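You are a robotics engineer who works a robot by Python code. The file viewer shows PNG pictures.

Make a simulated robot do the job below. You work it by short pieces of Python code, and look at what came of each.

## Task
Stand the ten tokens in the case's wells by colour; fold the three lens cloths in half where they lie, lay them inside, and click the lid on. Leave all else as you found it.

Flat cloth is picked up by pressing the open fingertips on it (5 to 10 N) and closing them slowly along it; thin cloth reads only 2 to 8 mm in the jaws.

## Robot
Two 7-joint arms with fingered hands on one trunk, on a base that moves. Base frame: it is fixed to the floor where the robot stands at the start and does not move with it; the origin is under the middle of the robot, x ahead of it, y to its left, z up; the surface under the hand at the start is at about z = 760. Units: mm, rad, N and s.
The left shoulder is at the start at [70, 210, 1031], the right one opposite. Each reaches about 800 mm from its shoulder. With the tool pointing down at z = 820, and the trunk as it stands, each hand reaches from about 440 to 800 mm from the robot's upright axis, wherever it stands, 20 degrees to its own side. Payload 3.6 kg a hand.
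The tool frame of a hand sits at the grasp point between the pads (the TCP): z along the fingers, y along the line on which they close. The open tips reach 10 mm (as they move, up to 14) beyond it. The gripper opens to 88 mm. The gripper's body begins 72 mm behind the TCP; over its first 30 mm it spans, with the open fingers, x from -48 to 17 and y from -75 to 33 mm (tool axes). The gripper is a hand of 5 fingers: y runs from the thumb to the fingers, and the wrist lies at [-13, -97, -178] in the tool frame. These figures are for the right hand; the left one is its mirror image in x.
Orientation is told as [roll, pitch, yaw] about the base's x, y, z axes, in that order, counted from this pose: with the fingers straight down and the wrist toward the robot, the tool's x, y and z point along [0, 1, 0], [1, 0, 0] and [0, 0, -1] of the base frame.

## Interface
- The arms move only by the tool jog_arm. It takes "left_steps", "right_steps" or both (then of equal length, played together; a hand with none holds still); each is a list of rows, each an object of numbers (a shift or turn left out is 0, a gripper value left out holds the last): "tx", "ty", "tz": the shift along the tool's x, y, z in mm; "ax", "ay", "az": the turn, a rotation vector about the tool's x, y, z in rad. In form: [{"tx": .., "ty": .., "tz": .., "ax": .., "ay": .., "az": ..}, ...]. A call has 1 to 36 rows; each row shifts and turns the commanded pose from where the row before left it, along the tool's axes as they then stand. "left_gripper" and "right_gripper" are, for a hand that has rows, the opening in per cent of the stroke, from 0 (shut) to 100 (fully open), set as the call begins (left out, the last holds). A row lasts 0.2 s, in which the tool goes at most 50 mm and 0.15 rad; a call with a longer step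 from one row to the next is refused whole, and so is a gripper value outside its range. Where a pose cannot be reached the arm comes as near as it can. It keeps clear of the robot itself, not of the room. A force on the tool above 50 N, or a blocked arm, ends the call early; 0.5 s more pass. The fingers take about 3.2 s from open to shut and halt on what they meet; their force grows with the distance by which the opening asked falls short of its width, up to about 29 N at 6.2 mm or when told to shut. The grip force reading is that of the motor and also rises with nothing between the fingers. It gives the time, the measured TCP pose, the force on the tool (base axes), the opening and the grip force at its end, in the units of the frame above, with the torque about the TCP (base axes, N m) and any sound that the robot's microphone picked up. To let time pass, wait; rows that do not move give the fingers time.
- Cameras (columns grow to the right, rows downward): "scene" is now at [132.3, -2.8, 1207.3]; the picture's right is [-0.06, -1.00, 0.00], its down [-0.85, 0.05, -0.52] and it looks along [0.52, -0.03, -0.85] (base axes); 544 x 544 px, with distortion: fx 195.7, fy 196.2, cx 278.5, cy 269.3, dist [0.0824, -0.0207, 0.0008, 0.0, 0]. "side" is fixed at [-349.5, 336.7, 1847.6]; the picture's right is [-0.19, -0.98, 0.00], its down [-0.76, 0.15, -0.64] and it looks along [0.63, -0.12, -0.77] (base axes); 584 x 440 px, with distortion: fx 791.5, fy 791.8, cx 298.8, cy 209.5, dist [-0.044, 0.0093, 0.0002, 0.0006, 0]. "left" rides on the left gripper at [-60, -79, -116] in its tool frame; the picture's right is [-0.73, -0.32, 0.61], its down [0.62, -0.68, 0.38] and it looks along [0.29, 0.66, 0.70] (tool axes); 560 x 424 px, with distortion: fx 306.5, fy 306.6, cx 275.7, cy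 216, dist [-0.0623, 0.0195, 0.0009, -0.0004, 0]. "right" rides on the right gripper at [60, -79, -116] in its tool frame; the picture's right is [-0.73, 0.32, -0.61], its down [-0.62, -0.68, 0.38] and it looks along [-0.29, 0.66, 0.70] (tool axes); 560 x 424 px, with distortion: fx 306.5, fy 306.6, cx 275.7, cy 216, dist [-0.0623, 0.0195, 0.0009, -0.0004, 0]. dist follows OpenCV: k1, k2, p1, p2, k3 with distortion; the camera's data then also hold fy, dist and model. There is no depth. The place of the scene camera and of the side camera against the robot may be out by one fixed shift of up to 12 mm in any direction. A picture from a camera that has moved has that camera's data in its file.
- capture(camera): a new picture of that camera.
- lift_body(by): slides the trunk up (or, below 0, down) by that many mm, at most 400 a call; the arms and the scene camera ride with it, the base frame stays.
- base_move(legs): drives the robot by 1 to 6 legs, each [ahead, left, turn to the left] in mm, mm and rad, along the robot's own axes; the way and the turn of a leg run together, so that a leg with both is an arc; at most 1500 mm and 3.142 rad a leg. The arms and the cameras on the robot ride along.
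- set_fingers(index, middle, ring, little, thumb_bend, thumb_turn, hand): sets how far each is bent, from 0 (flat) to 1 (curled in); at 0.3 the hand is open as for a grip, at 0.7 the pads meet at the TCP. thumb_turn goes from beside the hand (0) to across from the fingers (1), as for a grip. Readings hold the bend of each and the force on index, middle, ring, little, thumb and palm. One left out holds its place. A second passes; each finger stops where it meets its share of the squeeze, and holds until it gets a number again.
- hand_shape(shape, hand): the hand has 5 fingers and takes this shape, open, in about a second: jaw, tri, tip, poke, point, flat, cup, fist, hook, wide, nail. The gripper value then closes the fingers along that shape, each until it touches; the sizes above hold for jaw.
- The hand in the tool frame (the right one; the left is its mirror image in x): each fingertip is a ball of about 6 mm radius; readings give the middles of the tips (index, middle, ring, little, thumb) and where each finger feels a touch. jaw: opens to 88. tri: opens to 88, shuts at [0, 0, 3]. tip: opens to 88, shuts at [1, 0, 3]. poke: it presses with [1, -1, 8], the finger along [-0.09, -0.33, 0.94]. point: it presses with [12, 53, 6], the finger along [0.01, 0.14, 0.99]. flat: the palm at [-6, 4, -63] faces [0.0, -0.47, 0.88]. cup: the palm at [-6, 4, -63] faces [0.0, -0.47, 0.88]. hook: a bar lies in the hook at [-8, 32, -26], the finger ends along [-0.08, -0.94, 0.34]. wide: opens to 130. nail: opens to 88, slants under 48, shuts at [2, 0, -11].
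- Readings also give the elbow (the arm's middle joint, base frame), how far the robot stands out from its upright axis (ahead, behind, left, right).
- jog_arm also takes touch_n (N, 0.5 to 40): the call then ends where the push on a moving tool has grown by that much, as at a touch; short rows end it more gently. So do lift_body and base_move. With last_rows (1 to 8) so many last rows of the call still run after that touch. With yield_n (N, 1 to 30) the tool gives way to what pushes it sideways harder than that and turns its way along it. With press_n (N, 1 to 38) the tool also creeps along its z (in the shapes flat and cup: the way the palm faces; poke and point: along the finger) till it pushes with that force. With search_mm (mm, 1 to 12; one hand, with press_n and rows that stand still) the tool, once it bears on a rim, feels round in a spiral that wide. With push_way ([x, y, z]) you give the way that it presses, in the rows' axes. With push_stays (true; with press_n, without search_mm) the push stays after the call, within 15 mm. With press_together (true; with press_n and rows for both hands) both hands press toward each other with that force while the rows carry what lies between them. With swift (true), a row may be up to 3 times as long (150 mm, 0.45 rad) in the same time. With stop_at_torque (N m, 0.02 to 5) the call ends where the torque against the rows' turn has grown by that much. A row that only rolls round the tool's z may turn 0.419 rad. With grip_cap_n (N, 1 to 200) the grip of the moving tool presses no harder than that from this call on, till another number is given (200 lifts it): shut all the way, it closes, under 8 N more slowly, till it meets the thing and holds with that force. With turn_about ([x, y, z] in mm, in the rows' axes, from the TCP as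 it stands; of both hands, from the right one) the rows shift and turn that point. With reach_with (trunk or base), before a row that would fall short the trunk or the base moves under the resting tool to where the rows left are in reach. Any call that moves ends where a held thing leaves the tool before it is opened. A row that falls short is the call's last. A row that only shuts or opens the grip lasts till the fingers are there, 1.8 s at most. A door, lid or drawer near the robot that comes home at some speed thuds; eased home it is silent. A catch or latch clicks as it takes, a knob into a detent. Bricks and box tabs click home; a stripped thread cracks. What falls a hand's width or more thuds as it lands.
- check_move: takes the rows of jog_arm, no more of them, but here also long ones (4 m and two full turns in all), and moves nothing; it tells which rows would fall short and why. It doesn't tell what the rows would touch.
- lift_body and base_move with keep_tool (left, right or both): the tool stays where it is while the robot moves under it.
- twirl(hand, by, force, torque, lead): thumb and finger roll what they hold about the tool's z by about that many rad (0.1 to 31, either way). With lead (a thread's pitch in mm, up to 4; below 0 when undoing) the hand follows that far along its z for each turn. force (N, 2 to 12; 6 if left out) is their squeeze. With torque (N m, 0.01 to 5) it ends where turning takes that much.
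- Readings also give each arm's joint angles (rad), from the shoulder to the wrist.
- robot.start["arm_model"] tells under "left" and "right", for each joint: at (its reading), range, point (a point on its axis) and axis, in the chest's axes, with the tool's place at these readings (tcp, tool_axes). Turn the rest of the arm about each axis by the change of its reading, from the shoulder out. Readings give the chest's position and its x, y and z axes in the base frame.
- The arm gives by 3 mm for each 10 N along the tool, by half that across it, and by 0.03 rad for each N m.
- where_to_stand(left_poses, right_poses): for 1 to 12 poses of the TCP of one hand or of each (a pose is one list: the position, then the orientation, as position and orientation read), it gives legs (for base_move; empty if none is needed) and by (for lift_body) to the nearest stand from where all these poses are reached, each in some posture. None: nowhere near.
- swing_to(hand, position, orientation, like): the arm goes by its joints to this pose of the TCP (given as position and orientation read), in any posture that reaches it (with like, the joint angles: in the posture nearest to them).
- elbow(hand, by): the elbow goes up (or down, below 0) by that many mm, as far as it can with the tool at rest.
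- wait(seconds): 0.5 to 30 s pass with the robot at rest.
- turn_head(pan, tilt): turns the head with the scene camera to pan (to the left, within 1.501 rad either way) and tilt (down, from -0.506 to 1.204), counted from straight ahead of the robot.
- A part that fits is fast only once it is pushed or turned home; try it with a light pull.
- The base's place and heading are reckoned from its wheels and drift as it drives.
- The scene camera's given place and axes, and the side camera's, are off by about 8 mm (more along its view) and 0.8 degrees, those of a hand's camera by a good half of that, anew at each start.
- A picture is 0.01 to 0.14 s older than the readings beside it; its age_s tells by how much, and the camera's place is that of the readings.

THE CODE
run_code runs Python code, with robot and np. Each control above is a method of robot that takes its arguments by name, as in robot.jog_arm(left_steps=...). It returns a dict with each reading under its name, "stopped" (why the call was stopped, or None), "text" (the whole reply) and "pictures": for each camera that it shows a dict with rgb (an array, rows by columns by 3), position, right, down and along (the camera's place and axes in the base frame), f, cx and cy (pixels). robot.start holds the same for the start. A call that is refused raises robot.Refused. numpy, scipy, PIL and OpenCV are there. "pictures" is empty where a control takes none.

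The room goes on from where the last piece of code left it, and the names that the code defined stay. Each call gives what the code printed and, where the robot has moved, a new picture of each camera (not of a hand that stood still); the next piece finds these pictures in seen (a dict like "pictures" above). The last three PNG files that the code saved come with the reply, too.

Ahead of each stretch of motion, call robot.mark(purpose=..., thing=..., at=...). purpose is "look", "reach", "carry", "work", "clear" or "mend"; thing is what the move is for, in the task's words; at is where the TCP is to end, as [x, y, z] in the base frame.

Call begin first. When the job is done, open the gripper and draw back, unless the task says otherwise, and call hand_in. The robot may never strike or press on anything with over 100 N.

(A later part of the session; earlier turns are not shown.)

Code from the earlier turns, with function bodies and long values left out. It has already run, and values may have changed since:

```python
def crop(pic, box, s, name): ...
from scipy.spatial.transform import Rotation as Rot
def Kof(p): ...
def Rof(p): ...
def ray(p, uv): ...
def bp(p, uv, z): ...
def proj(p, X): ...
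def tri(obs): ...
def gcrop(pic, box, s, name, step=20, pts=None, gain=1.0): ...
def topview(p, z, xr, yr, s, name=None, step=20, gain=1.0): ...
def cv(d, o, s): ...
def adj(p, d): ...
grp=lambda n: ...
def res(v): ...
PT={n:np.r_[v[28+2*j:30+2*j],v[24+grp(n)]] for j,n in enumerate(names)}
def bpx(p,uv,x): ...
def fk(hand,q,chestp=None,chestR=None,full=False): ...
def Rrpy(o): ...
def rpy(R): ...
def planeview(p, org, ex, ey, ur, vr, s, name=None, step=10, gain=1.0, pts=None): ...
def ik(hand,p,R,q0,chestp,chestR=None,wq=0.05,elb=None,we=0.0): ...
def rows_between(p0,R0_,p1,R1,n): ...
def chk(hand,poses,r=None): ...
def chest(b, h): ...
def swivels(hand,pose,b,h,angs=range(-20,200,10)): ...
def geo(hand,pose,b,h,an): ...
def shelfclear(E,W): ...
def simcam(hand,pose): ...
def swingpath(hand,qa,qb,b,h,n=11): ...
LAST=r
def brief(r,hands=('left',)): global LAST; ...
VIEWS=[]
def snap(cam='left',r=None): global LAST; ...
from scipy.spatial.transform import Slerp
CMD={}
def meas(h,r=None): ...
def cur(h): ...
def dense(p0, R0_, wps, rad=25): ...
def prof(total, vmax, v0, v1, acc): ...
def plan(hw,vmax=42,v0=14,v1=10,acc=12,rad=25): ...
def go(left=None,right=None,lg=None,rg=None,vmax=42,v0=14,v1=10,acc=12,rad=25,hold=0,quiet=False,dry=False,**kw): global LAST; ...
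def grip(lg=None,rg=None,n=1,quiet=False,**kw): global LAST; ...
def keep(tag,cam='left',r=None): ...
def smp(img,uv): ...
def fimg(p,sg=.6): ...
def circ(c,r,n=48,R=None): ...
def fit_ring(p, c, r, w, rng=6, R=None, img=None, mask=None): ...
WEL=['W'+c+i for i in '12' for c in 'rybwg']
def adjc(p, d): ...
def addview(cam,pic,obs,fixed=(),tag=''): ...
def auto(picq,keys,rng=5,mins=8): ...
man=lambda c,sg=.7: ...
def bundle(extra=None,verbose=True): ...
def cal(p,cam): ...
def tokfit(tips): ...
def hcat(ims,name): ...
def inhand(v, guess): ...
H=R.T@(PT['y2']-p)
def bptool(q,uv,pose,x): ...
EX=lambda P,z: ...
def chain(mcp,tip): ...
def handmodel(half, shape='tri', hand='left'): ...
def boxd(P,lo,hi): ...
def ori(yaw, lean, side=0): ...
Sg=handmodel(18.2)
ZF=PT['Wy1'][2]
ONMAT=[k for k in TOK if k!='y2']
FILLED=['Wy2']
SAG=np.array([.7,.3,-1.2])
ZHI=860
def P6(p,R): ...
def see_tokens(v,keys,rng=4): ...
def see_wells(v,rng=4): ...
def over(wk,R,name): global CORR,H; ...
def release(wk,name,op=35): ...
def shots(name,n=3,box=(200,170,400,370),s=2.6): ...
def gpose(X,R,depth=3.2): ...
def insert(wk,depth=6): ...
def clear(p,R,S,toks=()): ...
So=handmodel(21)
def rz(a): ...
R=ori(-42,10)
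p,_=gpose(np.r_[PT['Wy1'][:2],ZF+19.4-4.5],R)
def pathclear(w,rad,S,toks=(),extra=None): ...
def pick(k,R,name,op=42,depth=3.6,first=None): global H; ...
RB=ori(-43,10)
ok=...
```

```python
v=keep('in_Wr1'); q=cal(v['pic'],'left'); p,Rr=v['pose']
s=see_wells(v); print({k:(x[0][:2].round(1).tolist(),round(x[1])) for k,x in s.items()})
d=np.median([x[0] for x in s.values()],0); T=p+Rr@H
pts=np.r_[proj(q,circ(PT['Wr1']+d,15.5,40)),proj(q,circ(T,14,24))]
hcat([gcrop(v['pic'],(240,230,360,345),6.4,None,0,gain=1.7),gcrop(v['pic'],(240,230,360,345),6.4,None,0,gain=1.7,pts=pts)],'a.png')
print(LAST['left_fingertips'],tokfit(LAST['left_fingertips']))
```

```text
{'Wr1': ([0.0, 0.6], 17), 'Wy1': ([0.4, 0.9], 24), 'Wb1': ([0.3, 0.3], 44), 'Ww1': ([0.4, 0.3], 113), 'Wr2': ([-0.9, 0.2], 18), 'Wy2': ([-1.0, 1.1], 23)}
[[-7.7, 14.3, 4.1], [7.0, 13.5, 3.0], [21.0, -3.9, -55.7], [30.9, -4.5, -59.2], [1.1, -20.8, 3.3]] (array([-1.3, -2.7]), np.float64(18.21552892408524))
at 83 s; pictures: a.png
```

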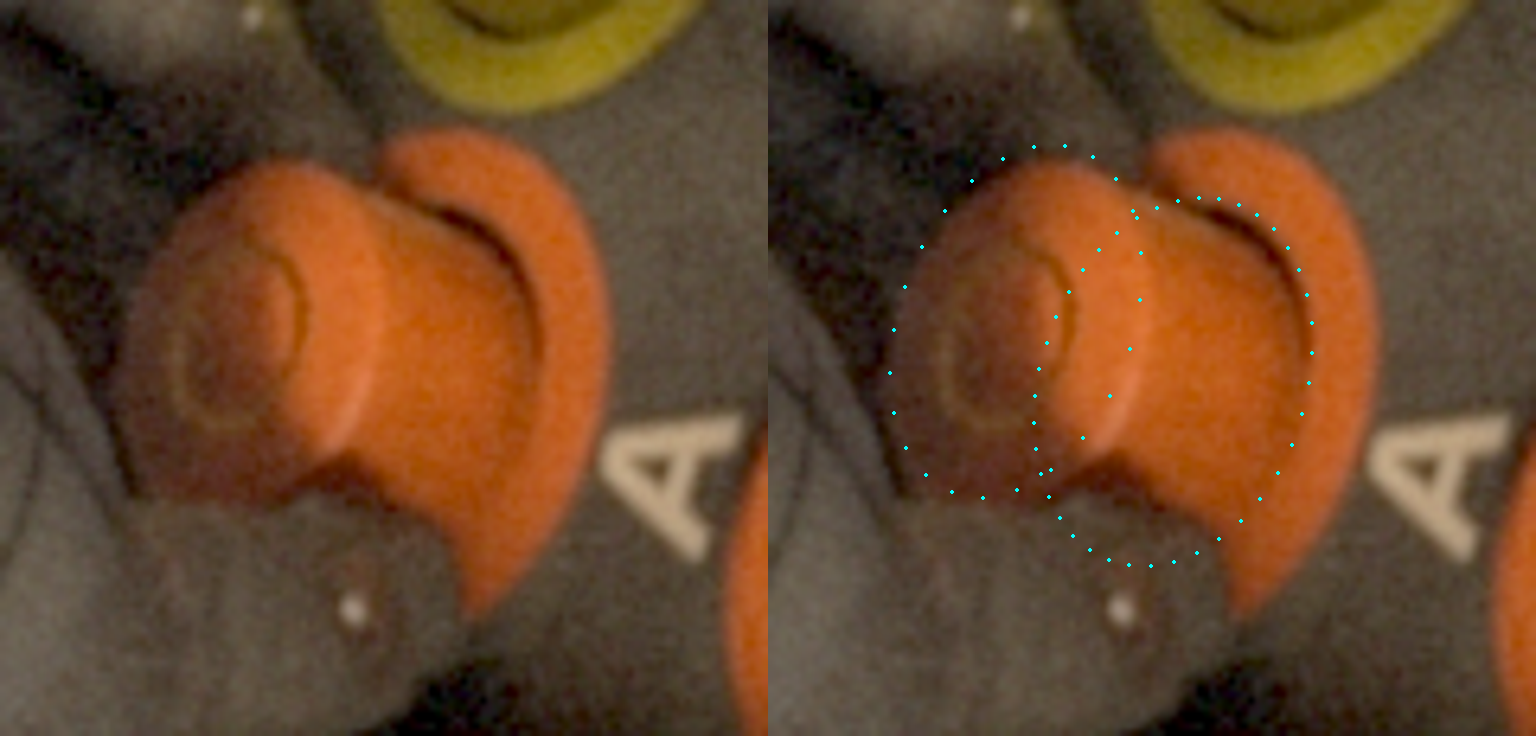

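```python
pc,Rc=meas('left'); CMD['left']=(pc,Rc)
r=go(left=[P6(pc+[.7,-.7,-.5],Rc)],vmax=2,v0=2,v1=2)
v=release('Wr1','red token',31)
gcrop(v['pic'],(240,190,480,400),5,'a.png',0,gain=1.7,pts=proj(cal(v['pic'],'left'),circ(np.r_[PT['Wr1'][:2],788.6],14,24)))
```

```text
t 83.2 stopped=None
 left p [571.3, 159.3, 791.1] o [0.115, -0.127, -0.759] F [-2.0, 0.6, 2.5] T [0.03, -0.01, -0.15] w 19.8 gf 8.2 ff [5.8, 6.0, 0.1, 0.0, 9.8, 0.0]
   q [0.489, 0.548, -0.757, 1.37, 0.873, -0.672, -0.377] elb [217.0, 353.0, 1015.0]
  left joints allow a turn about the tool's z of: [1.396, -1.571]
 released: off [-3.1 -3.2] 21 F [-5.9, 1.4, 2.4] [0.2, 7.8, 0.0, 0.1, 3.6, 0.1] 27.4
at 85 s; pictures: scene, left, side, a.png
```

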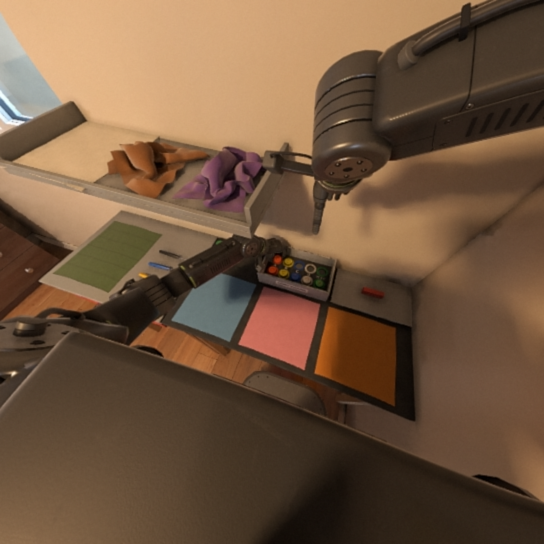

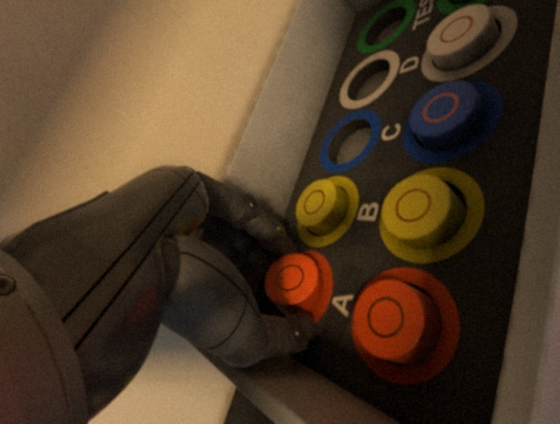

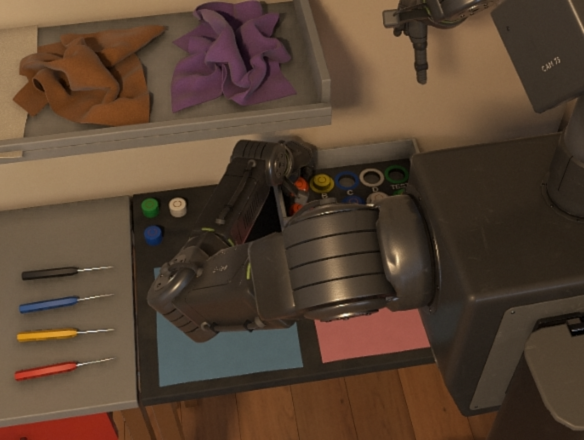

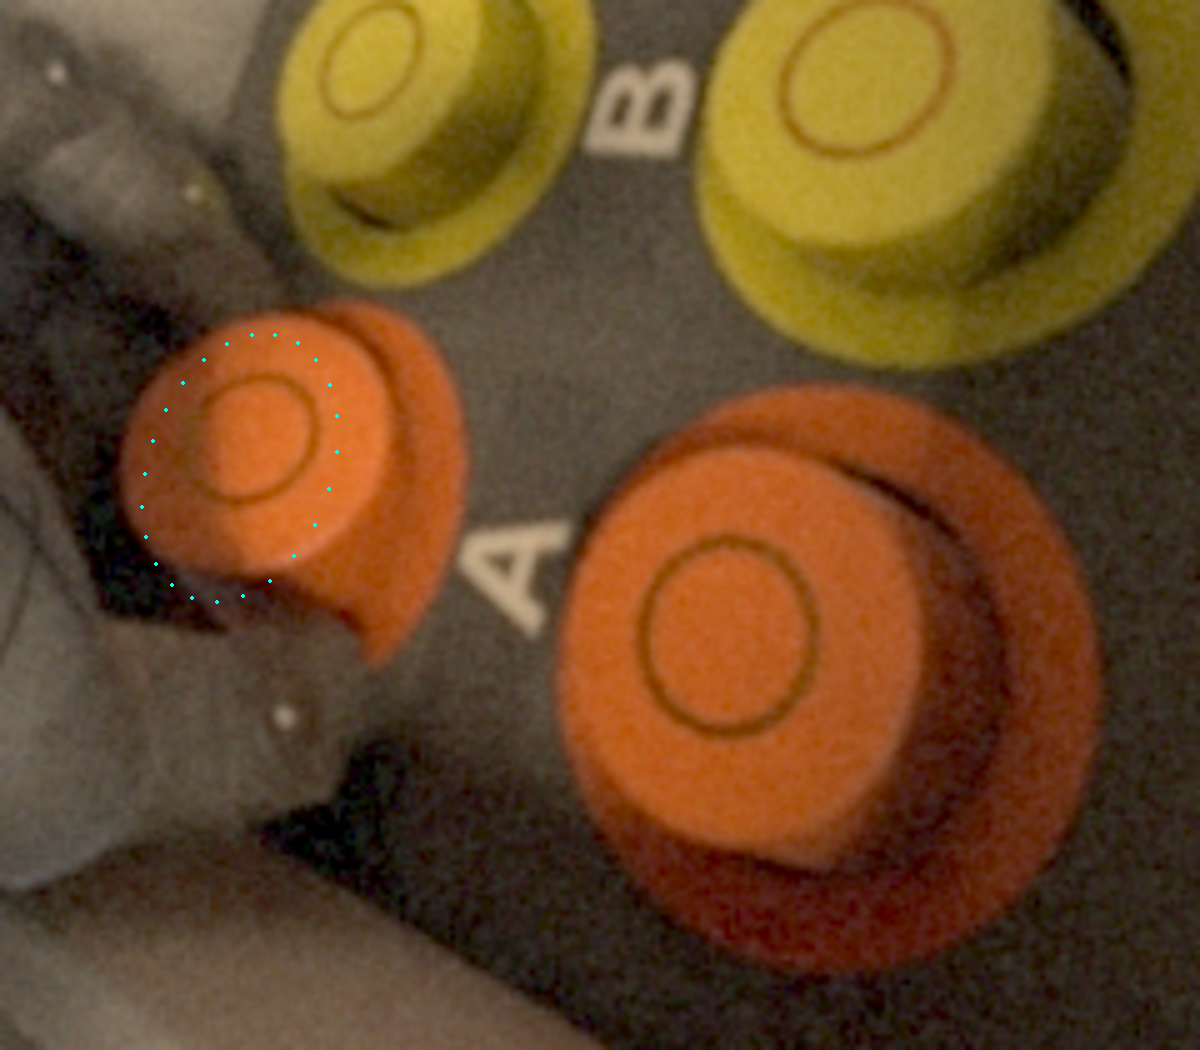

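```python
pc,Rc=cur('left')
robot.mark(purpose='clear', thing='red token', at=[float(x) for x in pc+[-3,0,20]])
r=go(left=[P6(pc+[-2,0,6],Rc),P6(pc+[-3,0,20],Rc)],vmax=8,v0=4,v1=6,rad=3)
v=keep('above_Wr1')
gcrop(v['pic'],(240,190,480,400),5,'a.png',0,gain=1.7,pts=proj(cal(v['pic'],'left'),circ(np.r_[PT['Wr1'][:2],788.6],14,24)))
```

```text
t 86.2 stopped=None
 left p [568.9, 158.0, 810.9] o [0.115, -0.126, -0.757] F [0.1, 0.7, -0.2] T [-0.09, -0.02, -0.11] w 29.9 gf 0.0 ff [0.1, 0.0, 0.0, 0.1, 0.0, 0.0]
   q [0.487, 0.574, -0.742, 1.45, 0.845, -0.728, -0.318] elb [215.0, 361.0, 1018.0]
  left joints allow a turn about the tool's z of: [1.571, -1.745]
at 86 s; pictures: scene, left, side, a.png
```

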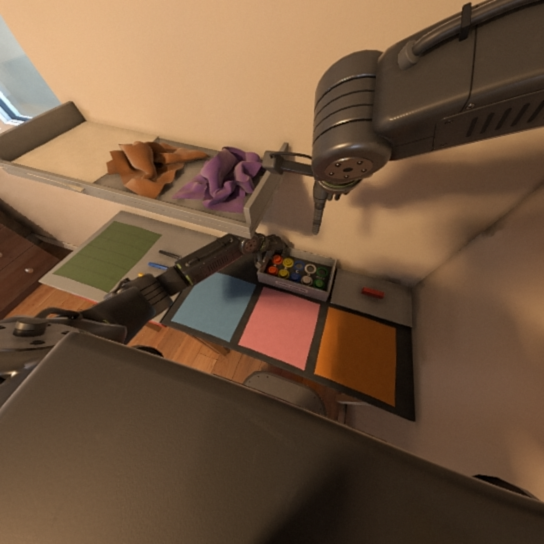

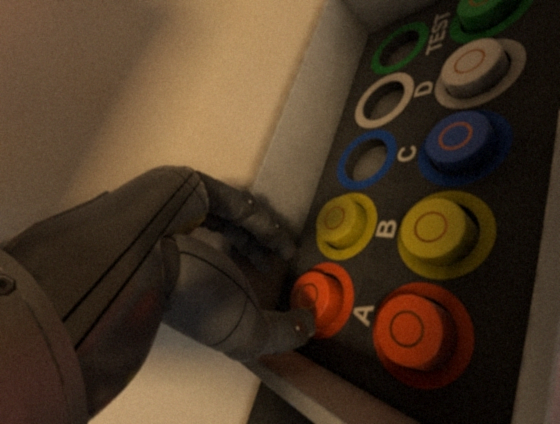

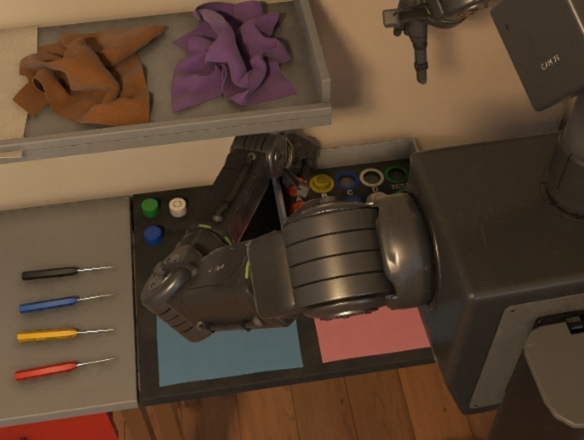

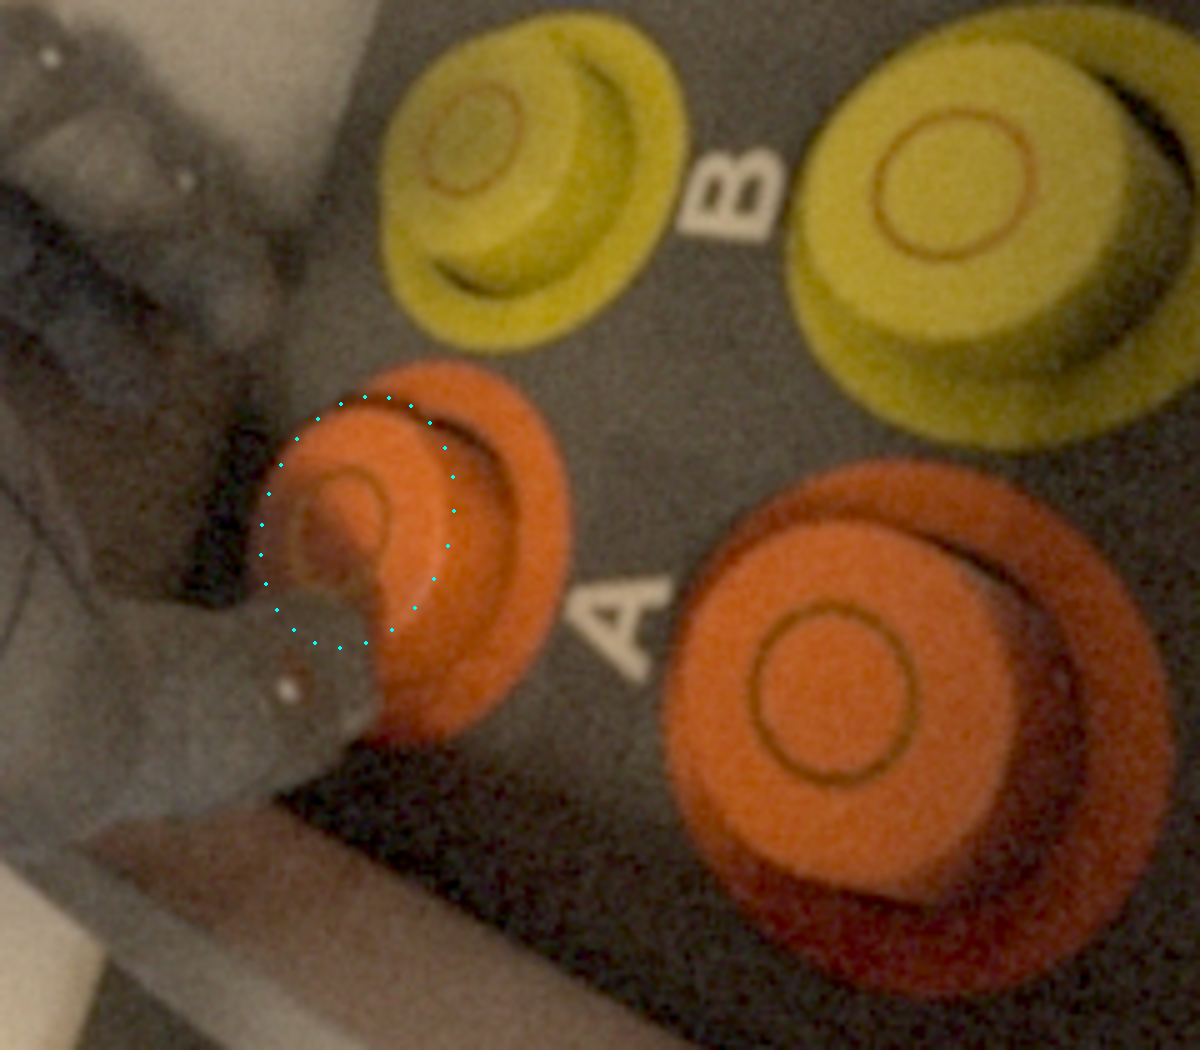

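```python
def ry(a): return Rot.from_euler('y',-a,degrees=True).as_matrix()
def rx(a): return Rot.from_euler('x',a,degrees=True).as_matrix()
def evalplan(t,w,Rg,Rp,depth=3.2):
    g,dp=gpose(PT[t],Rg,depth); Ht=Rg.T@(PT[t]-g); ax=Rg.T@np.array([0,0,-1.]); B=Ht+19.4*ax
    tips=np.array([[-7.7,16,3.7],[7.6,15.3,3.7],[0,-22,3.5]]); low=((tips-B)@Rp.T)[:,2]-np.array([6.3,6.3,7.3])
    ins=min(low.min()-.5,6); tau=np.degrees(np.arccos(-(Rp@ax)[2]))
    p=np.r_[PT[w][:2],ZF-ins]-Rp@B
    c=clear(p,Rp,So,[np.r_[PT[k][:2],788.5] for k in WEL if k!=w]); c.pop('floor',None)
    cg=clear(g,Rg,handmodel(24),[PT[k] for k in ONMAT if k!=t])
    return dict(dp=dp.tolist(),tau=round(tau),ins=round(float(ins),1),far=round(float(ins-14*np.sin(np.radians(tau))),1),place=c,pick=cg)
for t,w in [('b1','Wb1'),('w1','Ww1')]:
    for yaw,lg,tau in [(-43,10,0),(-43,4,8),(-43,3,11),(-48,4,10),(-43,6,7),(-25,3,12),(0,3,13)]:
        Rg=ori(yaw,lg); print(t,yaw,lg,tau,evalplan(t,w,Rg,ry(tau)@Rg))
for yaw,lg,dz,tau,sd in [(0,8,0,8,0),(-20,8,0,8,0),(-30,9,0,6,-3),(-30,8,0,7,-4),(-38,9,0,5,-6),(-40,10,15,5,0),(-25,7,0,9,-2)]:
    Rg=ori(yaw,lg); print('g1',yaw,lg,dz,tau,sd,evalplan('g1','Wg1',Rg,rx(sd)@ry(tau)@rz(dz)@Rg))
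```

```text
code37:7: RuntimeWarning: invalid value encountered in arccos
  ins=min(low.min()-.5,6); tau=np.degrees(np.arccos(-(Rp@ax)[2]))
Traceback (most recent call last):
  File "code37", line 14, in <module>
    Rg=ori(yaw,lg); print(t,yaw,lg,tau,evalplan(t,w,Rg,ry(tau)@Rg))
                                       ~~~~~~~~^^^^^^^^^^^^^^^^^^^
  File "code37", line 11, in evalplan
    return dict(dp=dp.tolist(),tau=round(tau),ins=round(float(ins),1),far=round(float(ins-14*np.sin(np.radians(tau))),1),place=c,pick=cg)
                                   ~~~~~^^^^^
ValueError: cannot convert float NaN to integer
at 86 s; pictures: none, as the robot has not moved
```

```python
def evalplan(t,w,Rg,Rp,depth=3.2):
    g,dp=gpose(PT[t],Rg,depth); Ht=Rg.T@(PT[t]-g); ax=Rg.T@np.array([0,0,-1.]); B=Ht+19.4*ax
    tips=np.array([[-7.7,16,3.7],[7.6,15.3,3.7],[0,-22,3.5]]); low=((tips-B)@Rp.T)[:,2]-np.array([6.3,6.3,7.3])
    ins=min(low.min()-.5,6); tau=float(np.degrees(np.arccos(min(1,-(Rp@ax)[2]))))
    p=np.r_[PT[w][:2],ZF-ins]-Rp@B
    c=clear(p,Rp,So,[np.r_[PT[k][:2],788.5] for k in WEL if k!=w]); c.pop('floor',None)
    cg=clear(g,Rg,handmodel(24),[PT[k] for k in ONMAT if k!=t])
    return dict(dp=dp.tolist(),tau=round(tau),ins=round(float(ins),1),far=round(float(ins-14*np.sin(np.radians(tau))),1),place=c,pick=cg)
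for t,w in [('b1','Wb1'),('w1','Ww1')]:
    for yaw,lg,tau in [(-43,10,0),(-43,4,8),(-43,3,11),(-48,4,10),(-43,6,7),(-25,3,12),(0,3,13)]:
        Rg=ori(yaw,lg); print(t,yaw,lg,tau,evalplan(t,w,Rg,ry(tau)@Rg))
for yaw,lg,dz,tau,sd in [(0,8,0,8,0),(-20,8,0,8,0),(-30,9,0,6,-3),(-30,8,0,7,-4),(-38,9,0,5,-6),(-40,10,15,5,0),(-25,7,0,9,-2)]:
    Rg=ori(yaw,lg); print('g1',yaw,lg,dz,tau,sd,evalplan('g1','Wg1',Rg,rx(sd)@ry(tau)@rz(dz)@Rg))
```

```text
b1 -43 10 0 {'dp': [4.9, 3.2, 7.4], 'tau': 0, 'ins': 3.0, 'far': 3.0, 'place': {'back': 4.1, 'wall': 5.5, 'tok': 9.0}, 'pick': {'floor': 4.3}}
b1 -43 4 8 {'dp': [3.9, 3.2, 4.2], 'tau': 8, 'ins': 3.9, 'far': 2.0, 'place': {'back': 7.5, 'wall': 10.3, 'tok': 8.5}, 'pick': {'floor': 8.0}}
b1 -43 3 11 {'dp': [3.7, 3.2, 3.6], 'tau': 11, 'ins': 3.5, 'far': 0.9, 'place': {'back': 9.6, 'wall': 13.8, 'tok': 8.5}, 'pick': {'floor': 8.6}}
b1 -48 4 10 {'dp': [4.0, 3.2, 4.1], 'tau': 10, 'ins': 3.7, 'far': 1.2, 'place': {'back': 10.5, 'wall': 12.4, 'tok': 7.2}, 'pick': {'floor': 8.1}}
b1 -43 6 7 {'dp': [4.2, 3.2, 5.3], 'tau': 7, 'ins': 3.1, 'far': 1.4, 'place': {'back': 7.8, 'wall': 11.2, 'tok': 8.7}, 'pick': {'floor': 6.8}}
b1 -25 3 12 {'dp': [3.5, 3.2, 3.9], 'tau': 12, 'ins': 2.2, 'far': -0.7, 'place': {'back': 7.1, 'wall': 14.3, 'tok': 11.8}, 'pick': {'floor': 8.3}}
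b1 0 3 13 {'dp': [3.2, 3.2, 3.9], 'tau': 13, 'ins': 1.3, 'far': -1.8, 'place': {'back': 8.5, 'tok': 8.6}, 'pick': {'floor': 8.3}}
w1 -43 10 0 {'dp': [4.9, 3.2, 7.4], 'tau': 0, 'ins': 3.0, 'far': 3.0, 'place': {'back': 4.2, 'wall': 5.6, 'tok': 8.8}, 'pick': {'wall': 12.4, 'floor': 4.3}}
w1 -43 4 8 {'dp': [3.9, 3.2, 4.2], 'tau': 8, 'ins': 3.9, 'far': 2.0, 'place': {'back': 7.6, 'wall': 10.4, 'tok': 8.4}, 'pick': {'wall': 4.8, 'floor': 8.0}}
w1 -43 3 11 {'dp': [3.7, 3.2, 3.6], 'tau': 11, 'ins': 3.5, 'far': 0.9, 'place': {'back': 9.8, 'wall': 13.9, 'tok': 8.4}, 'pick': {'wall': 3.5, 'floor': 8.6}}
w1 -48 4 10 {'dp': [4.0, 3.2, 4.1], 'tau': 10, 'ins': 3.7, 'far': 1.2, 'place': {'back': 10.7, 'wall': 12.6, 'tok': 7.1}, 'pick': {'wall': 3.7, 'floor': 8.1}}
w1 -43 6 7 {'dp': [4.2, 3.2, 5.3], 'tau': 7, 'ins': 3.1, 'far': 1.4, 'place': {'back': 7.9, 'wall': 11.4, 'tok': 8.6}, 'pick': {'wall': 7.3, 'floor': 6.8}}
w1 -25 3 12 {'dp': [3.5, 3.2, 3.9], 'tau': 12, 'ins': 2.2, 'far': -0.7, 'place': {'back': 7.2, 'wall': 14.4, 'tok': 11.9}, 'pick': {'wall': 9.0, 'floor': 8.3}}
w1 0 3 13 {'dp': [3.2, 3.2, 3.9], 'tau': 13, 'ins': 1.3, 'far': -1.8, 'place': {'back': 8.6, 'tok': 8.7}, 'pick': {'wall': 9.3, 'floor': 8.3}}
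g1 0 8 0 8 0 {'dp': [3.2, 3.3, 7.1], 'tau': 8, 'ins': 0.2, 'far': -1.8, 'place': {'back': 6.9, 'right': 14.9, 'wall': 14.0, 'tok': 10.2}, 'pick': {'wall': 5.5, 'floor': 4.6, 'tok': 12.8}}
g1 -20 8 0 8 0 {'dp': [3.8, 3.2, 7.0], 'tau': 8, 'ins': 0.4, 'far': -1.5, 'place': {'back': 6.0, 'right': 8.0, 'wall': 13.2, 'tok': 12.0}, 'pick': {'wall': 4.8, 'floor': 4.7}}
g1 -30 9 0 6 -3 {'dp': [4.3, 3.2, 7.4], 'tau': 7, 'ins': 0.3, 'far': -1.3, 'place': {'back': 5.9, 'right': 6.1, 'wall': 13.2}, 'pick': {'wall': 6.7, 'floor': 4.3}}
g1 -30 8 0 7 -4 {'dp': [4.2, 3.2, 6.8], 'tau': 8, 'ins': 0.4, 'far': -1.6, 'place': {'back': 6.3, 'right': 6.9, 'wall': 13.5}, 'pick': {'wall': 6.0, 'floor': 4.9}}
g1 -38 9 0 5 -6 {'dp': [4.6, 3.2, 7.1], 'tau': 8, 'ins': 0.3, 'far': -1.6, 'place': {'back': 6.7, 'right': 5.5, 'wall': 13.5}, 'pick': {'wall': 5.7, 'floor': 4.6, 'tok': 14.5}}
g1 -40 10 15 5 0 {'dp': [4.8, 3.2, 7.6], 'tau': 5, 'ins': 1.0, 'far': -0.2, 'place': {'back': 4.6, 'right': 3.8, 'wall': 11.8, 'tok': 13.8}, 'pick': {'wall': 6.4, 'floor': 4.1, 'tok': 13.5}}
g1 -25 7 0 9 -2 {'dp': [3.9, 3.2, 6.3], 'tau': 9, 'ins': 0.5, 'far': -1.7, 'place': {'back': 6.7, 'right': 7.4, 'wall': 13.9, 'tok': 13.0}, 'pick': {'wall': 4.7, 'floor': 5.5}}
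at 86 s; pictures: none, as the robot has not moved
```

```python
def inhand(v,guess,axis=None):
    q=cal(v['pic'],'left'); p,R=v['pose']; X=p+R@guess; n=np.array([0,0,1.]) if axis is None else -(R@axis)
    Rc=Rot.align_vectors([n],[[0,0,1.]])[0].as_matrix()
    uv,s=fit_ring(q,X,6.7,2.2,rng=6,R=Rc); o,d=ray(q,uv); X2=o+d*((X-o)@n)/(d@n); return R.T@(X2-p),round(s)
def over(wk,R,name):
    global H,CORR,AX
    p0,R0_=cur('left'); AX=meas('left')[1].T@np.array([0,0,-1.]); t=np.r_[PT[wk][:2],ZF+8]-R@(H+19.4*AX)+SAG*np.array([.3,1,.3])
    robot.mark(purpose='carry', thing=name, at=[float(x) for x in t-[0,0,12]])
    ym=min(p0[1],262.); f=(p0[1]-ym)/(p0[1]-t[1]); xm=p0[0]+f*(t[0]-p0[0])
    if p0[1]>300: w=[P6([p0[0],p0[1],812],R0_),P6([xm,ym,ZHI],Slerp([0,1],Rot.from_matrix([R0_,R]))(.4).as_matrix())]; rad=[16,40,22]
    else: w=[P6([p0[0],p0[1],ZHI],R0_)]; rad=[25,22]
    w+=[P6([t[0],t[1],ZHI],R),P6(t,R)]; pc=pathclear(w,rad,Sg); print(' path',pc)
    if min(pc.values(),default=9)<1: return False
    r=go(left=w,rad=rad,v1=6,acc=11,quiet=True)
    if r['stopped']: return False
    v=keep('over_'+wk); p,Rr=v['pose']; Hc,sc=inhand(v,H,AX); s={k:x for k,x in see_wells(v).items() if k not in FILLED}
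    print(' over: H',H,'cam',Hc,sc,'wells',{k:(x[0][:2].round(1).tolist(),round(x[1])) for k,x in s.items()})
    if sc>8 and np.linalg.norm(Hc-H)<3: H=Hc
    d=np.median([x[0] for x in s.values()],0) if len(s)>=1 else np.array([-.3,.4,0])
    CORR=(PT[wk]+d-(p+Rr@(H+19.4*AX)))[:2]
    print(' corr',CORR,'F',r['left_contact_force'],r['left_finger forces'],'w',r['left_gripper_width'],'elb',r['left_elbow'],'q',r['left_joint angles'])
    return np.linalg.norm(CORR)<4 and r['left_gripper_width']>17
def insert(wk,depth=3.5):
    pc,Rc=cur('left'); p,Rr=meas('left'); B=H+19.4*AX; dz=(ZF-depth)-(p+Rr@B)[2]-.5
    a=pc+np.r_[CORR+[.2,-.2],-3]; b=pc+np.r_[CORR+[.2,-.2],dz]
    r=go(left=[P6(a,Rc),P6(b,Rc)],vmax=4,v0=4,v1=2.5,rad=1.5,touch_n=3,quiet=True)
    p,Rr=meas('left'); T=p+Rr@B
    print(' in: bottom',T,'off',(T-PT[wk])[:2],'depth %.1f'%(ZF-T[2]),'F',r['left_contact_force'],r['left_finger forces'],r['stopped'])
    return ZF-T[2]>1.8 and np.linalg.norm(r['left_contact_force'])<5
Rg_=ori(-44,4)
ok=pick('b1',rz(15)@Rg_,'blue token',op=43,depth=3.4)
print([l for l in LAST['text'].split('\n') if l.startswith('left')])
ok=ok and over('Wb1',ry(8)@Rg_,'blue token')
shots('a.png')
v=[v for v in VIEWS if v['tag']=='over_Wy1'][0]; q=cal(v['pic'],'left')
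for x in (-12,-13,-14,-15): print(x,bptool(q,(250.3,203),v['pose'],x),bptool(q,(277.6,228),v['pose'],x),v['tips'][0])
```

```text
pick b1 [515.  420.5 778.5] [4.1 3.4 4.4] {'back': 4.5, 'left': 7.1, 'wall': 6.8}
 seen {'w1': ([-0.0, 0.4], 35), 'b1': ([0.5, 0.2], 34)} track [-0.7  0.1  0.7] F [0.5, 0.3, 0.4] [0.0, 0.0, 0.0, 0.0, 0.0, 0.0] elb [152.0, 442.0, 1059.0]
 grip w 23.0 [2.7, 2.1, 0.0, 0.0, 4.5, 0.0] F [0.6, 0.1, 0.4] H [ 0.1 -0.6 -2.8] cam [ 0.3  1.  -2.7] 28
['left_position: [515.7, 420.3, 777.8]', 'left_orientation: [0.049, -0.052, -0.511]', 'left_contact_force: [0.6, 0.1, 0.4]', 'left_mean force: [0.52, 0.24, 0.52]', 'left_wrist_torque: [0.0, 0.08, -0.06]', 'left_gripper_width: 23.0', 'left_finger_force: 5.4', 'left_shape: tri', 'left_bend: [0.6, 0.61, 0.98, 0.99, 0.59, 1.0]', 'left_finger forces: [2.7, 2.1, 0.0, 0.0, 4.5, 0.0]', 'left_fingertips: [[-7.5, 16.5, 2.8], [7.2, 16.3, 2.9], [21.4, -6.2, -51.2], [30.2, -6.0, -56.8], [0.6, -19.0, 3.4]]', 'left_touch: [[-6.1, 12.4, 3.5], [5.1, 12.5, 2.7], -, -, [-1.6, -14.3, 3.3]]', 'left_joint angles: [0.288, 0.897, -0.483, 1.183, 1.491, -0.668, -0.857]', 'left_elbow: [152.0, 442.0, 1059.0]', "left joints allow a turn about the tool's z of: [0.873, -0.175]"]
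 path {'wall': 10.6, 'back': 10.1}
 over: H [ 0.3  1.  -2.7] cam [-0.1  0.8 -2.7] 29 wells {'Ww1': ([0.1, 0.4], 101), 'Wg1': ([-0.2, 0.8], 24)}
 corr [-0.   0.8] F [0.4, 0.4, 0.3] [3.8, 3.0, 0.1, 0.0, 7.0, 0.0] w 22.0 elb [225.0, 307.0, 997.0] q [0.487, 0.387, -0.799, 1.431, 0.571, -0.733, -0.159]
-12 [-12.   33.8 -24.8] [-12.   25.1  -6.1] [-8.  16.5  3.4]
-13 [-13.   31.6 -26.7] [-13.   23.1  -8.4] [-8.  16.5  3.4]
-14 [-14.   29.4 -28.7] [-14.   21.  -10.8] [-8.  16.5  3.4]
-15 [-15.   27.2 -30.7] [-15.   19.  -13.1] [-8.  16.5  3.4]
at 94 s; pictures: scene, left, side, a.png
```

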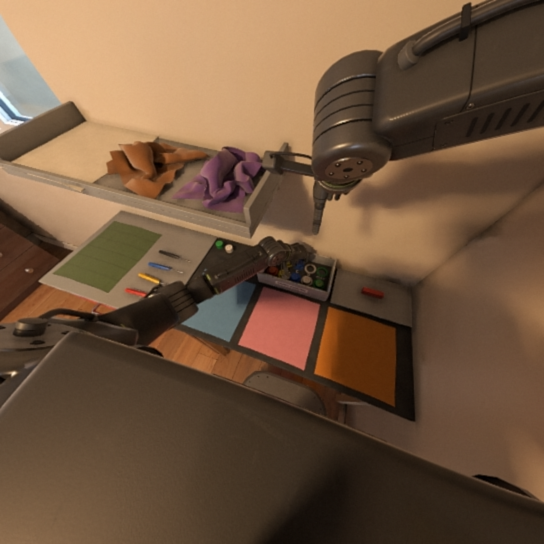

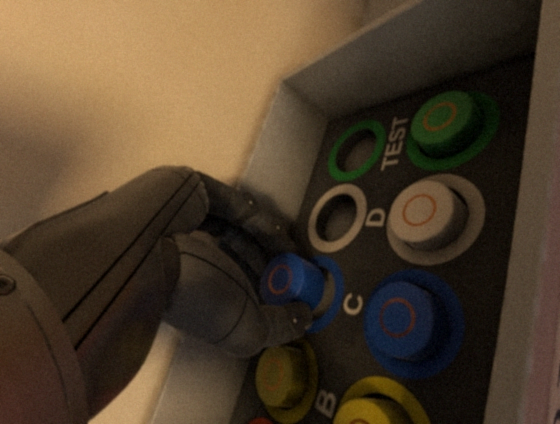

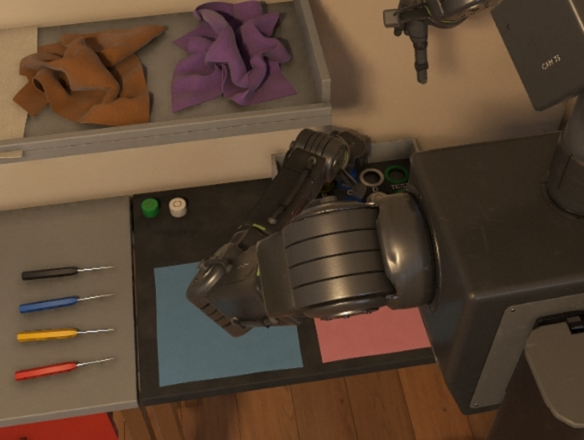

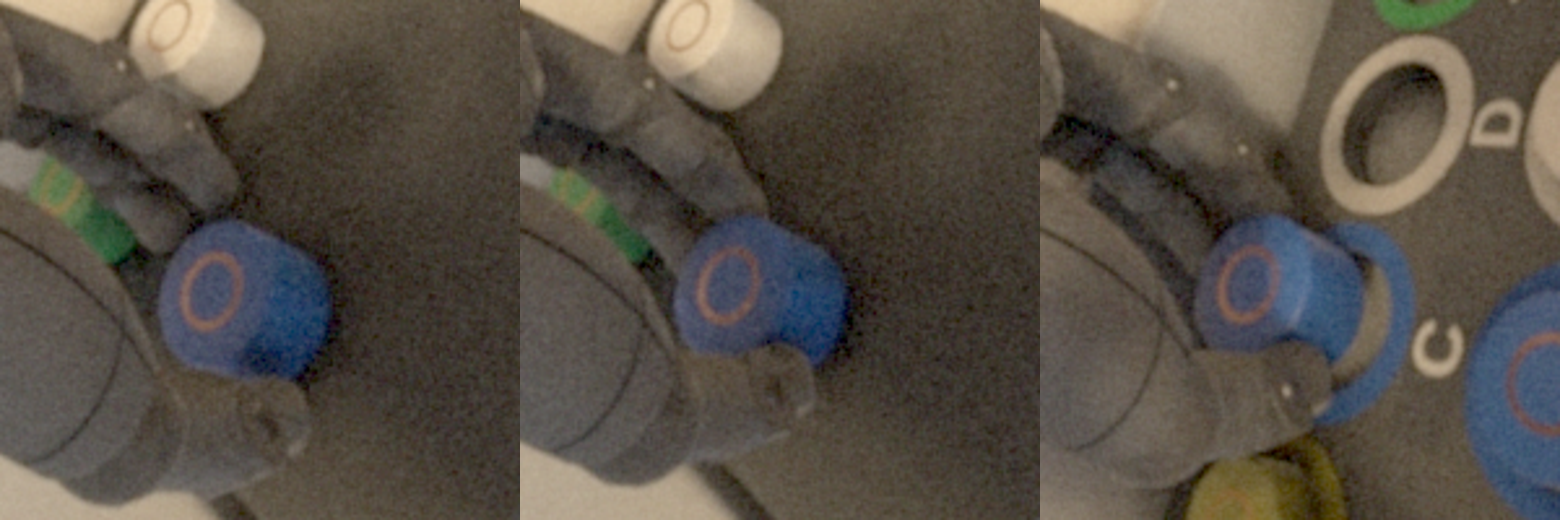

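```python
ok=insert('Wb1',2.8)
if ok:
    release('Wb1','blue token',32); print(LAST.get('left_touch'))
shots('a.png')
```

```text
in: bottom [567.6  67.7 775.2] off [-0.   0.4] depth 2.7 F [0.2, 0.5, 2.6] [3.3, 2.2, 0.0, 0.1, 7.2, 0.1] None
 released: off [1.5 1.4] 22 F [0.8, -0.1, 3.6] [0.1, 0.1, 0.0, 0.0, 2.5, 0.0] 29.2
[None, None, None, None, [-3.4, -25.0, 9.6]]
at 97 s; pictures: scene, left, side, a.png
```

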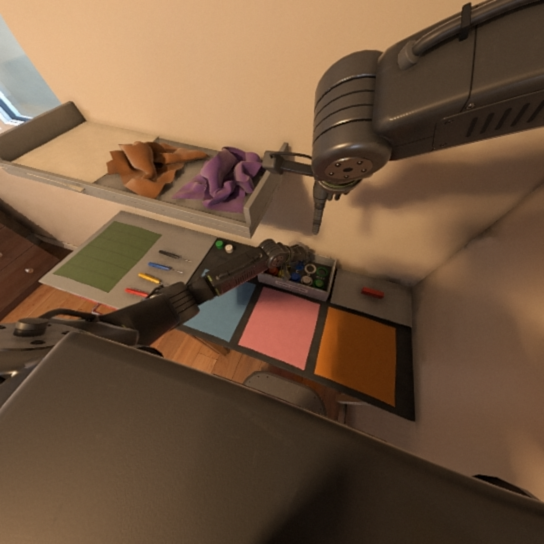

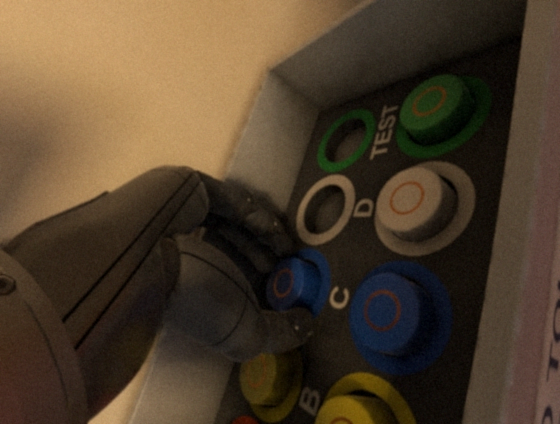

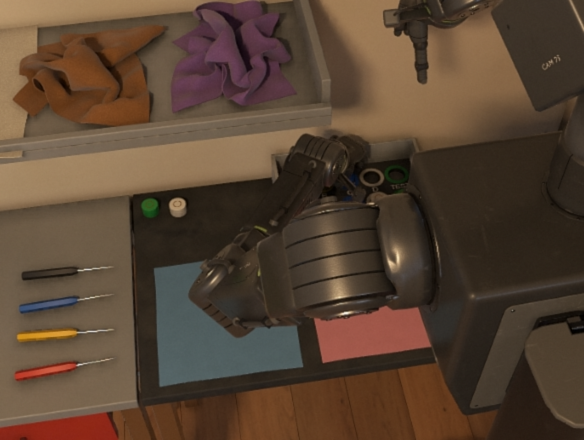

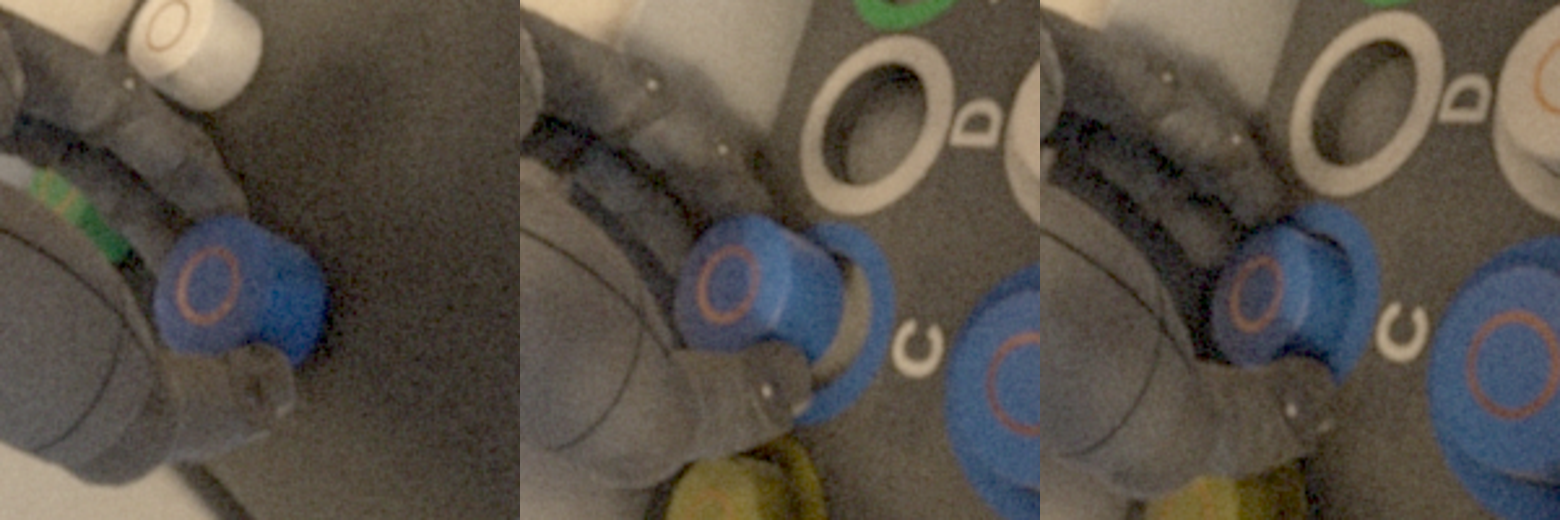

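```python
CMD['left']=(CMD['left'][0]+[1.4,.2,-1.9],CMD['left'][1])
Rg_=ori(-44,4.5)
g,dp=gpose(PT['w1'],rz(20)@Rg_,3.4); print(clear(g,rz(20)@Rg_,handmodel(24)))
ok=pick('w1',rz(20)@Rg_,'white token',op=41,depth=3.4,first=[-1,0,8]) and over('Ww1',ry(7.5)@Rg_,'white token') and insert('Ww1',3.4)
if ok:
    release('Ww1','white token',32); print(LAST.get('left_touch'))
shots('a.png')
for yaw,lg,dz,tau,sd in [(-10,7,0,6,0),(-20,8,0,5,0),(-30,9,0,4,-2),(-25,8,0,5,-1),(-30,9,8,4,0),(-10,7,-15,6,2)]:
    Rg=ori(yaw,lg); print('g1',yaw,lg,dz,tau,sd,evalplan('g1','Wg1',Rg,rx(sd)@ry(tau)@rz(dz)@Rg,2.8))
```

```text
{'wall': 9.6, 'floor': 7.5}
pick w1 [569.6 372.7 778.4] [4.2 3.4 4.6] {'back': 5.7, 'wall': 8.7}
 seen {'w1': ([-0.0, 0.1], 18)} track [ 0.8 -0.  -1.2] F [0.3, 0.7, -0.1] [0.1, 0.0, 0.0, 0.1, 0.0, 0.1] elb [191.0, 408.0, 1042.0]
 grip w 22.0 [4.3, 3.2, 0.1, 0.1, 7.3, 0.0] F [0.2, 0.5, 0.1] H [ 0.   0.3 -0.8] cam [ 0.7  2.  -0.7] 13
 path {'wall': 11.2, 'back': 11.5}
 over: H [ 0.7  2.  -0.7] cam [ 1.1  1.8 -0.7] 10 wells {'Wg1': ([0.2, 0.8], 18)}
 corr [1.2 0.4] F [0.0, 0.5, -0.1] [4.5, 3.1, 0.0, 0.1, 7.5, 0.1] w 21.6 elb [230.0, 275.0, 990.0] q [0.492, 0.281, -0.813, 1.412, 0.445, -0.777, -0.077]
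 in: bottom [567.   21.9 774.6] off [0.9 0.8] depth 3.3 F [0.6, 0.1, 0.8] [4.6, 3.1, 0.1, 0.0, 7.6, 0.1] None
 released: off [0.7 0.8] 9 F [0.7, 0.3, 0.8] [0.1, 0.1, 0.1, 0.0, 0.0, 0.1] 26.6
None
g1 -10 7 0 6 0 {'dp': [3.0, 2.8, 6.0], 'tau': 6, 'ins': 2.0, 'far': 0.6, 'place': {'back': 3.7, 'right': 12.9, 'wall': 10.7, 'tok': 11.3}, 'pick': {'wall': 4.0, 'floor': 5.7}}
g1 -20 8 0 5 0 {'dp': [3.4, 2.8, 6.6], 'tau': 5, 'ins': 1.9, 'far': 0.7, 'place': {'back': 3.4, 'right': 7.8, 'wall': 10.5, 'tok': 13.0}, 'pick': {'wall': 4.8, 'floor': 5.1}}
g1 -30 9 0 4 -2 {'dp': [3.9, 2.8, 7.0], 'tau': 4, 'ins': 1.6, 'far': 0.5, 'place': {'back': 4.2, 'right': 5.0, 'wall': 11.4}, 'pick': {'wall': 6.7, 'floor': 4.7}}
g1 -25 8 0 5 -1 {'dp': [3.6, 2.8, 6.5], 'tau': 5, 'ins': 1.9, 'far': 0.7, 'place': {'back': 3.8, 'right': 6.3, 'wall': 10.9, 'tok': 14.2}, 'pick': {'wall': 5.3, 'floor': 5.2}}
g1 -30 9 8 4 0 {'dp': [3.9, 2.8, 7.0], 'tau': 4, 'ins': 1.9, 'far': 0.9, 'place': {'back': 3.1, 'right': 6.0, 'wall': 10.3, 'tok': 13.6}, 'pick': {'wall': 6.7, 'floor': 4.7}}
g1 -10 7 -15 6 2 {'dp': [3.0, 2.8, 6.0], 'tau': 6, 'ins': 2.5, 'far': 1.0, 'place': {'back': 3.9, 'right': 4.6, 'wall': 11.1, 'tok': 13.8}, 'pick': {'wall': 4.0, 'floor': 5.7}}
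at 108 s; pictures: scene, left, side, a.png
```

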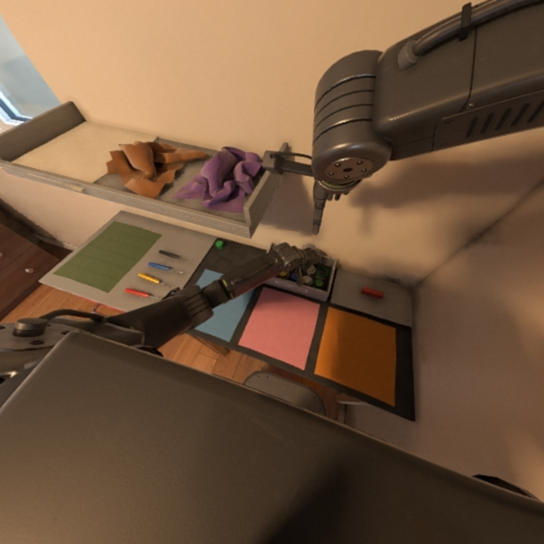

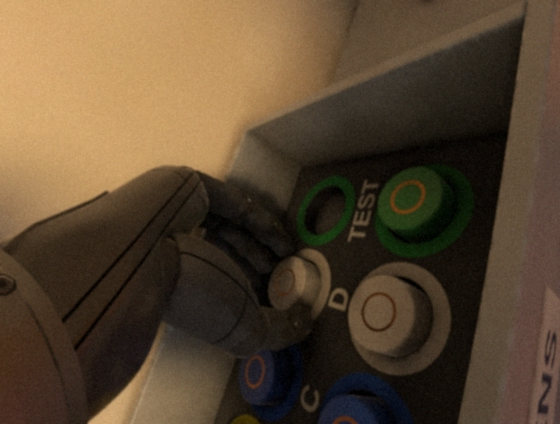

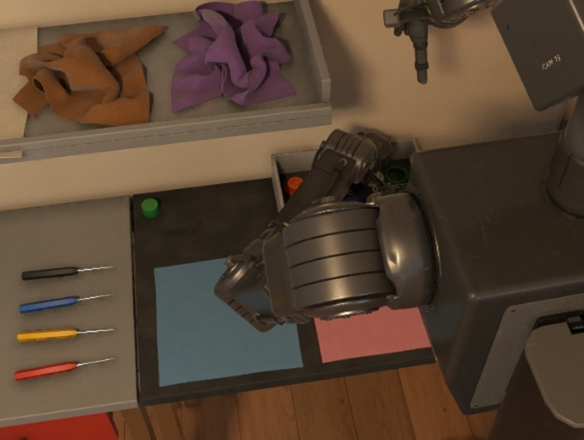

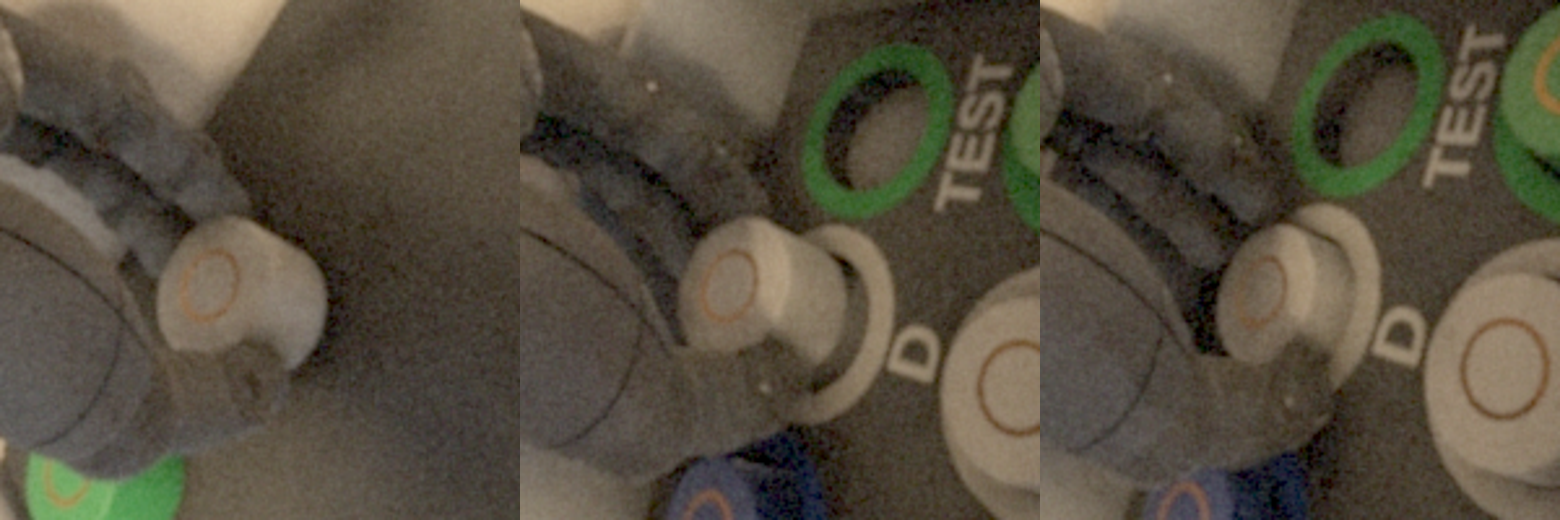

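```python
Rg_=ori(-28,8.5); Rp_=rx(-2)@ry(5.5)@Rg_
print(evalplan('g1','Wg1',Rg_,Rp_,2.9))
SAG0=SAG.copy(); SAG=SAG0+[-.9,.4,0]
ok=pick('g1',Rg_,'green token',op=40,depth=3.0,first=[-1,0,8]); SAG=SAG0
ok=ok and over('Wg1',Rp_,'green token')
shots('a.png'); print(LAST.get('left_touch'))
```

```text
{'dp': [3.9, 2.9, 6.9], 'tau': 6, 'ins': 1.2, 'far': -0.2, 'place': {'back': 4.9, 'right': 6.0, 'wall': 12.1, 'tok': 14.8}, 'pick': {'wall': 6.0, 'floor': 4.8}}
pick g1 [576.5 421.1 777.5] [4. 3. 7.] {'back': 6.4, 'wall': 6.2}
 seen {'g1': ([0.4, 1.3], 24)} track [ 1.7 -1.  -1.2] F [0.5, 0.0, 0.6] [0.0, 0.0, 0.1, 0.0, 0.1, 0.1] elb [203.0, 406.0, 1048.0]
 grip w 20.2 [4.6, 3.1, 0.0, 0.1, 7.9, 0.1] F [0.5, 0.1, 0.2] H [ 1.9  1.9 -0.9] cam [ 1.5  1.9 -0.9] 18
 path {'wall': 9.3, 'right': 7.7, 'back': 9.3}
 over: H [ 1.5  1.9 -0.9] cam [ 1.4  2.1 -0.9] 23 wells {}
 corr [0.9 1. ] F [0.6, 0.6, 0.7] [4.8, 3.4, 0.0, 0.0, 7.9, 0.1] w 20.2 elb [217.0, 229.0, 976.0] q [0.435, 0.131, -0.82, 1.384, 0.01, -0.787, 0.401]
[[-6.5, 13.5, 3.5], [5.1, 12.7, 2.6], None, None, [1.0, -13.6, 3.0]]
at 118 s; pictures: scene, left, side, a.png
```

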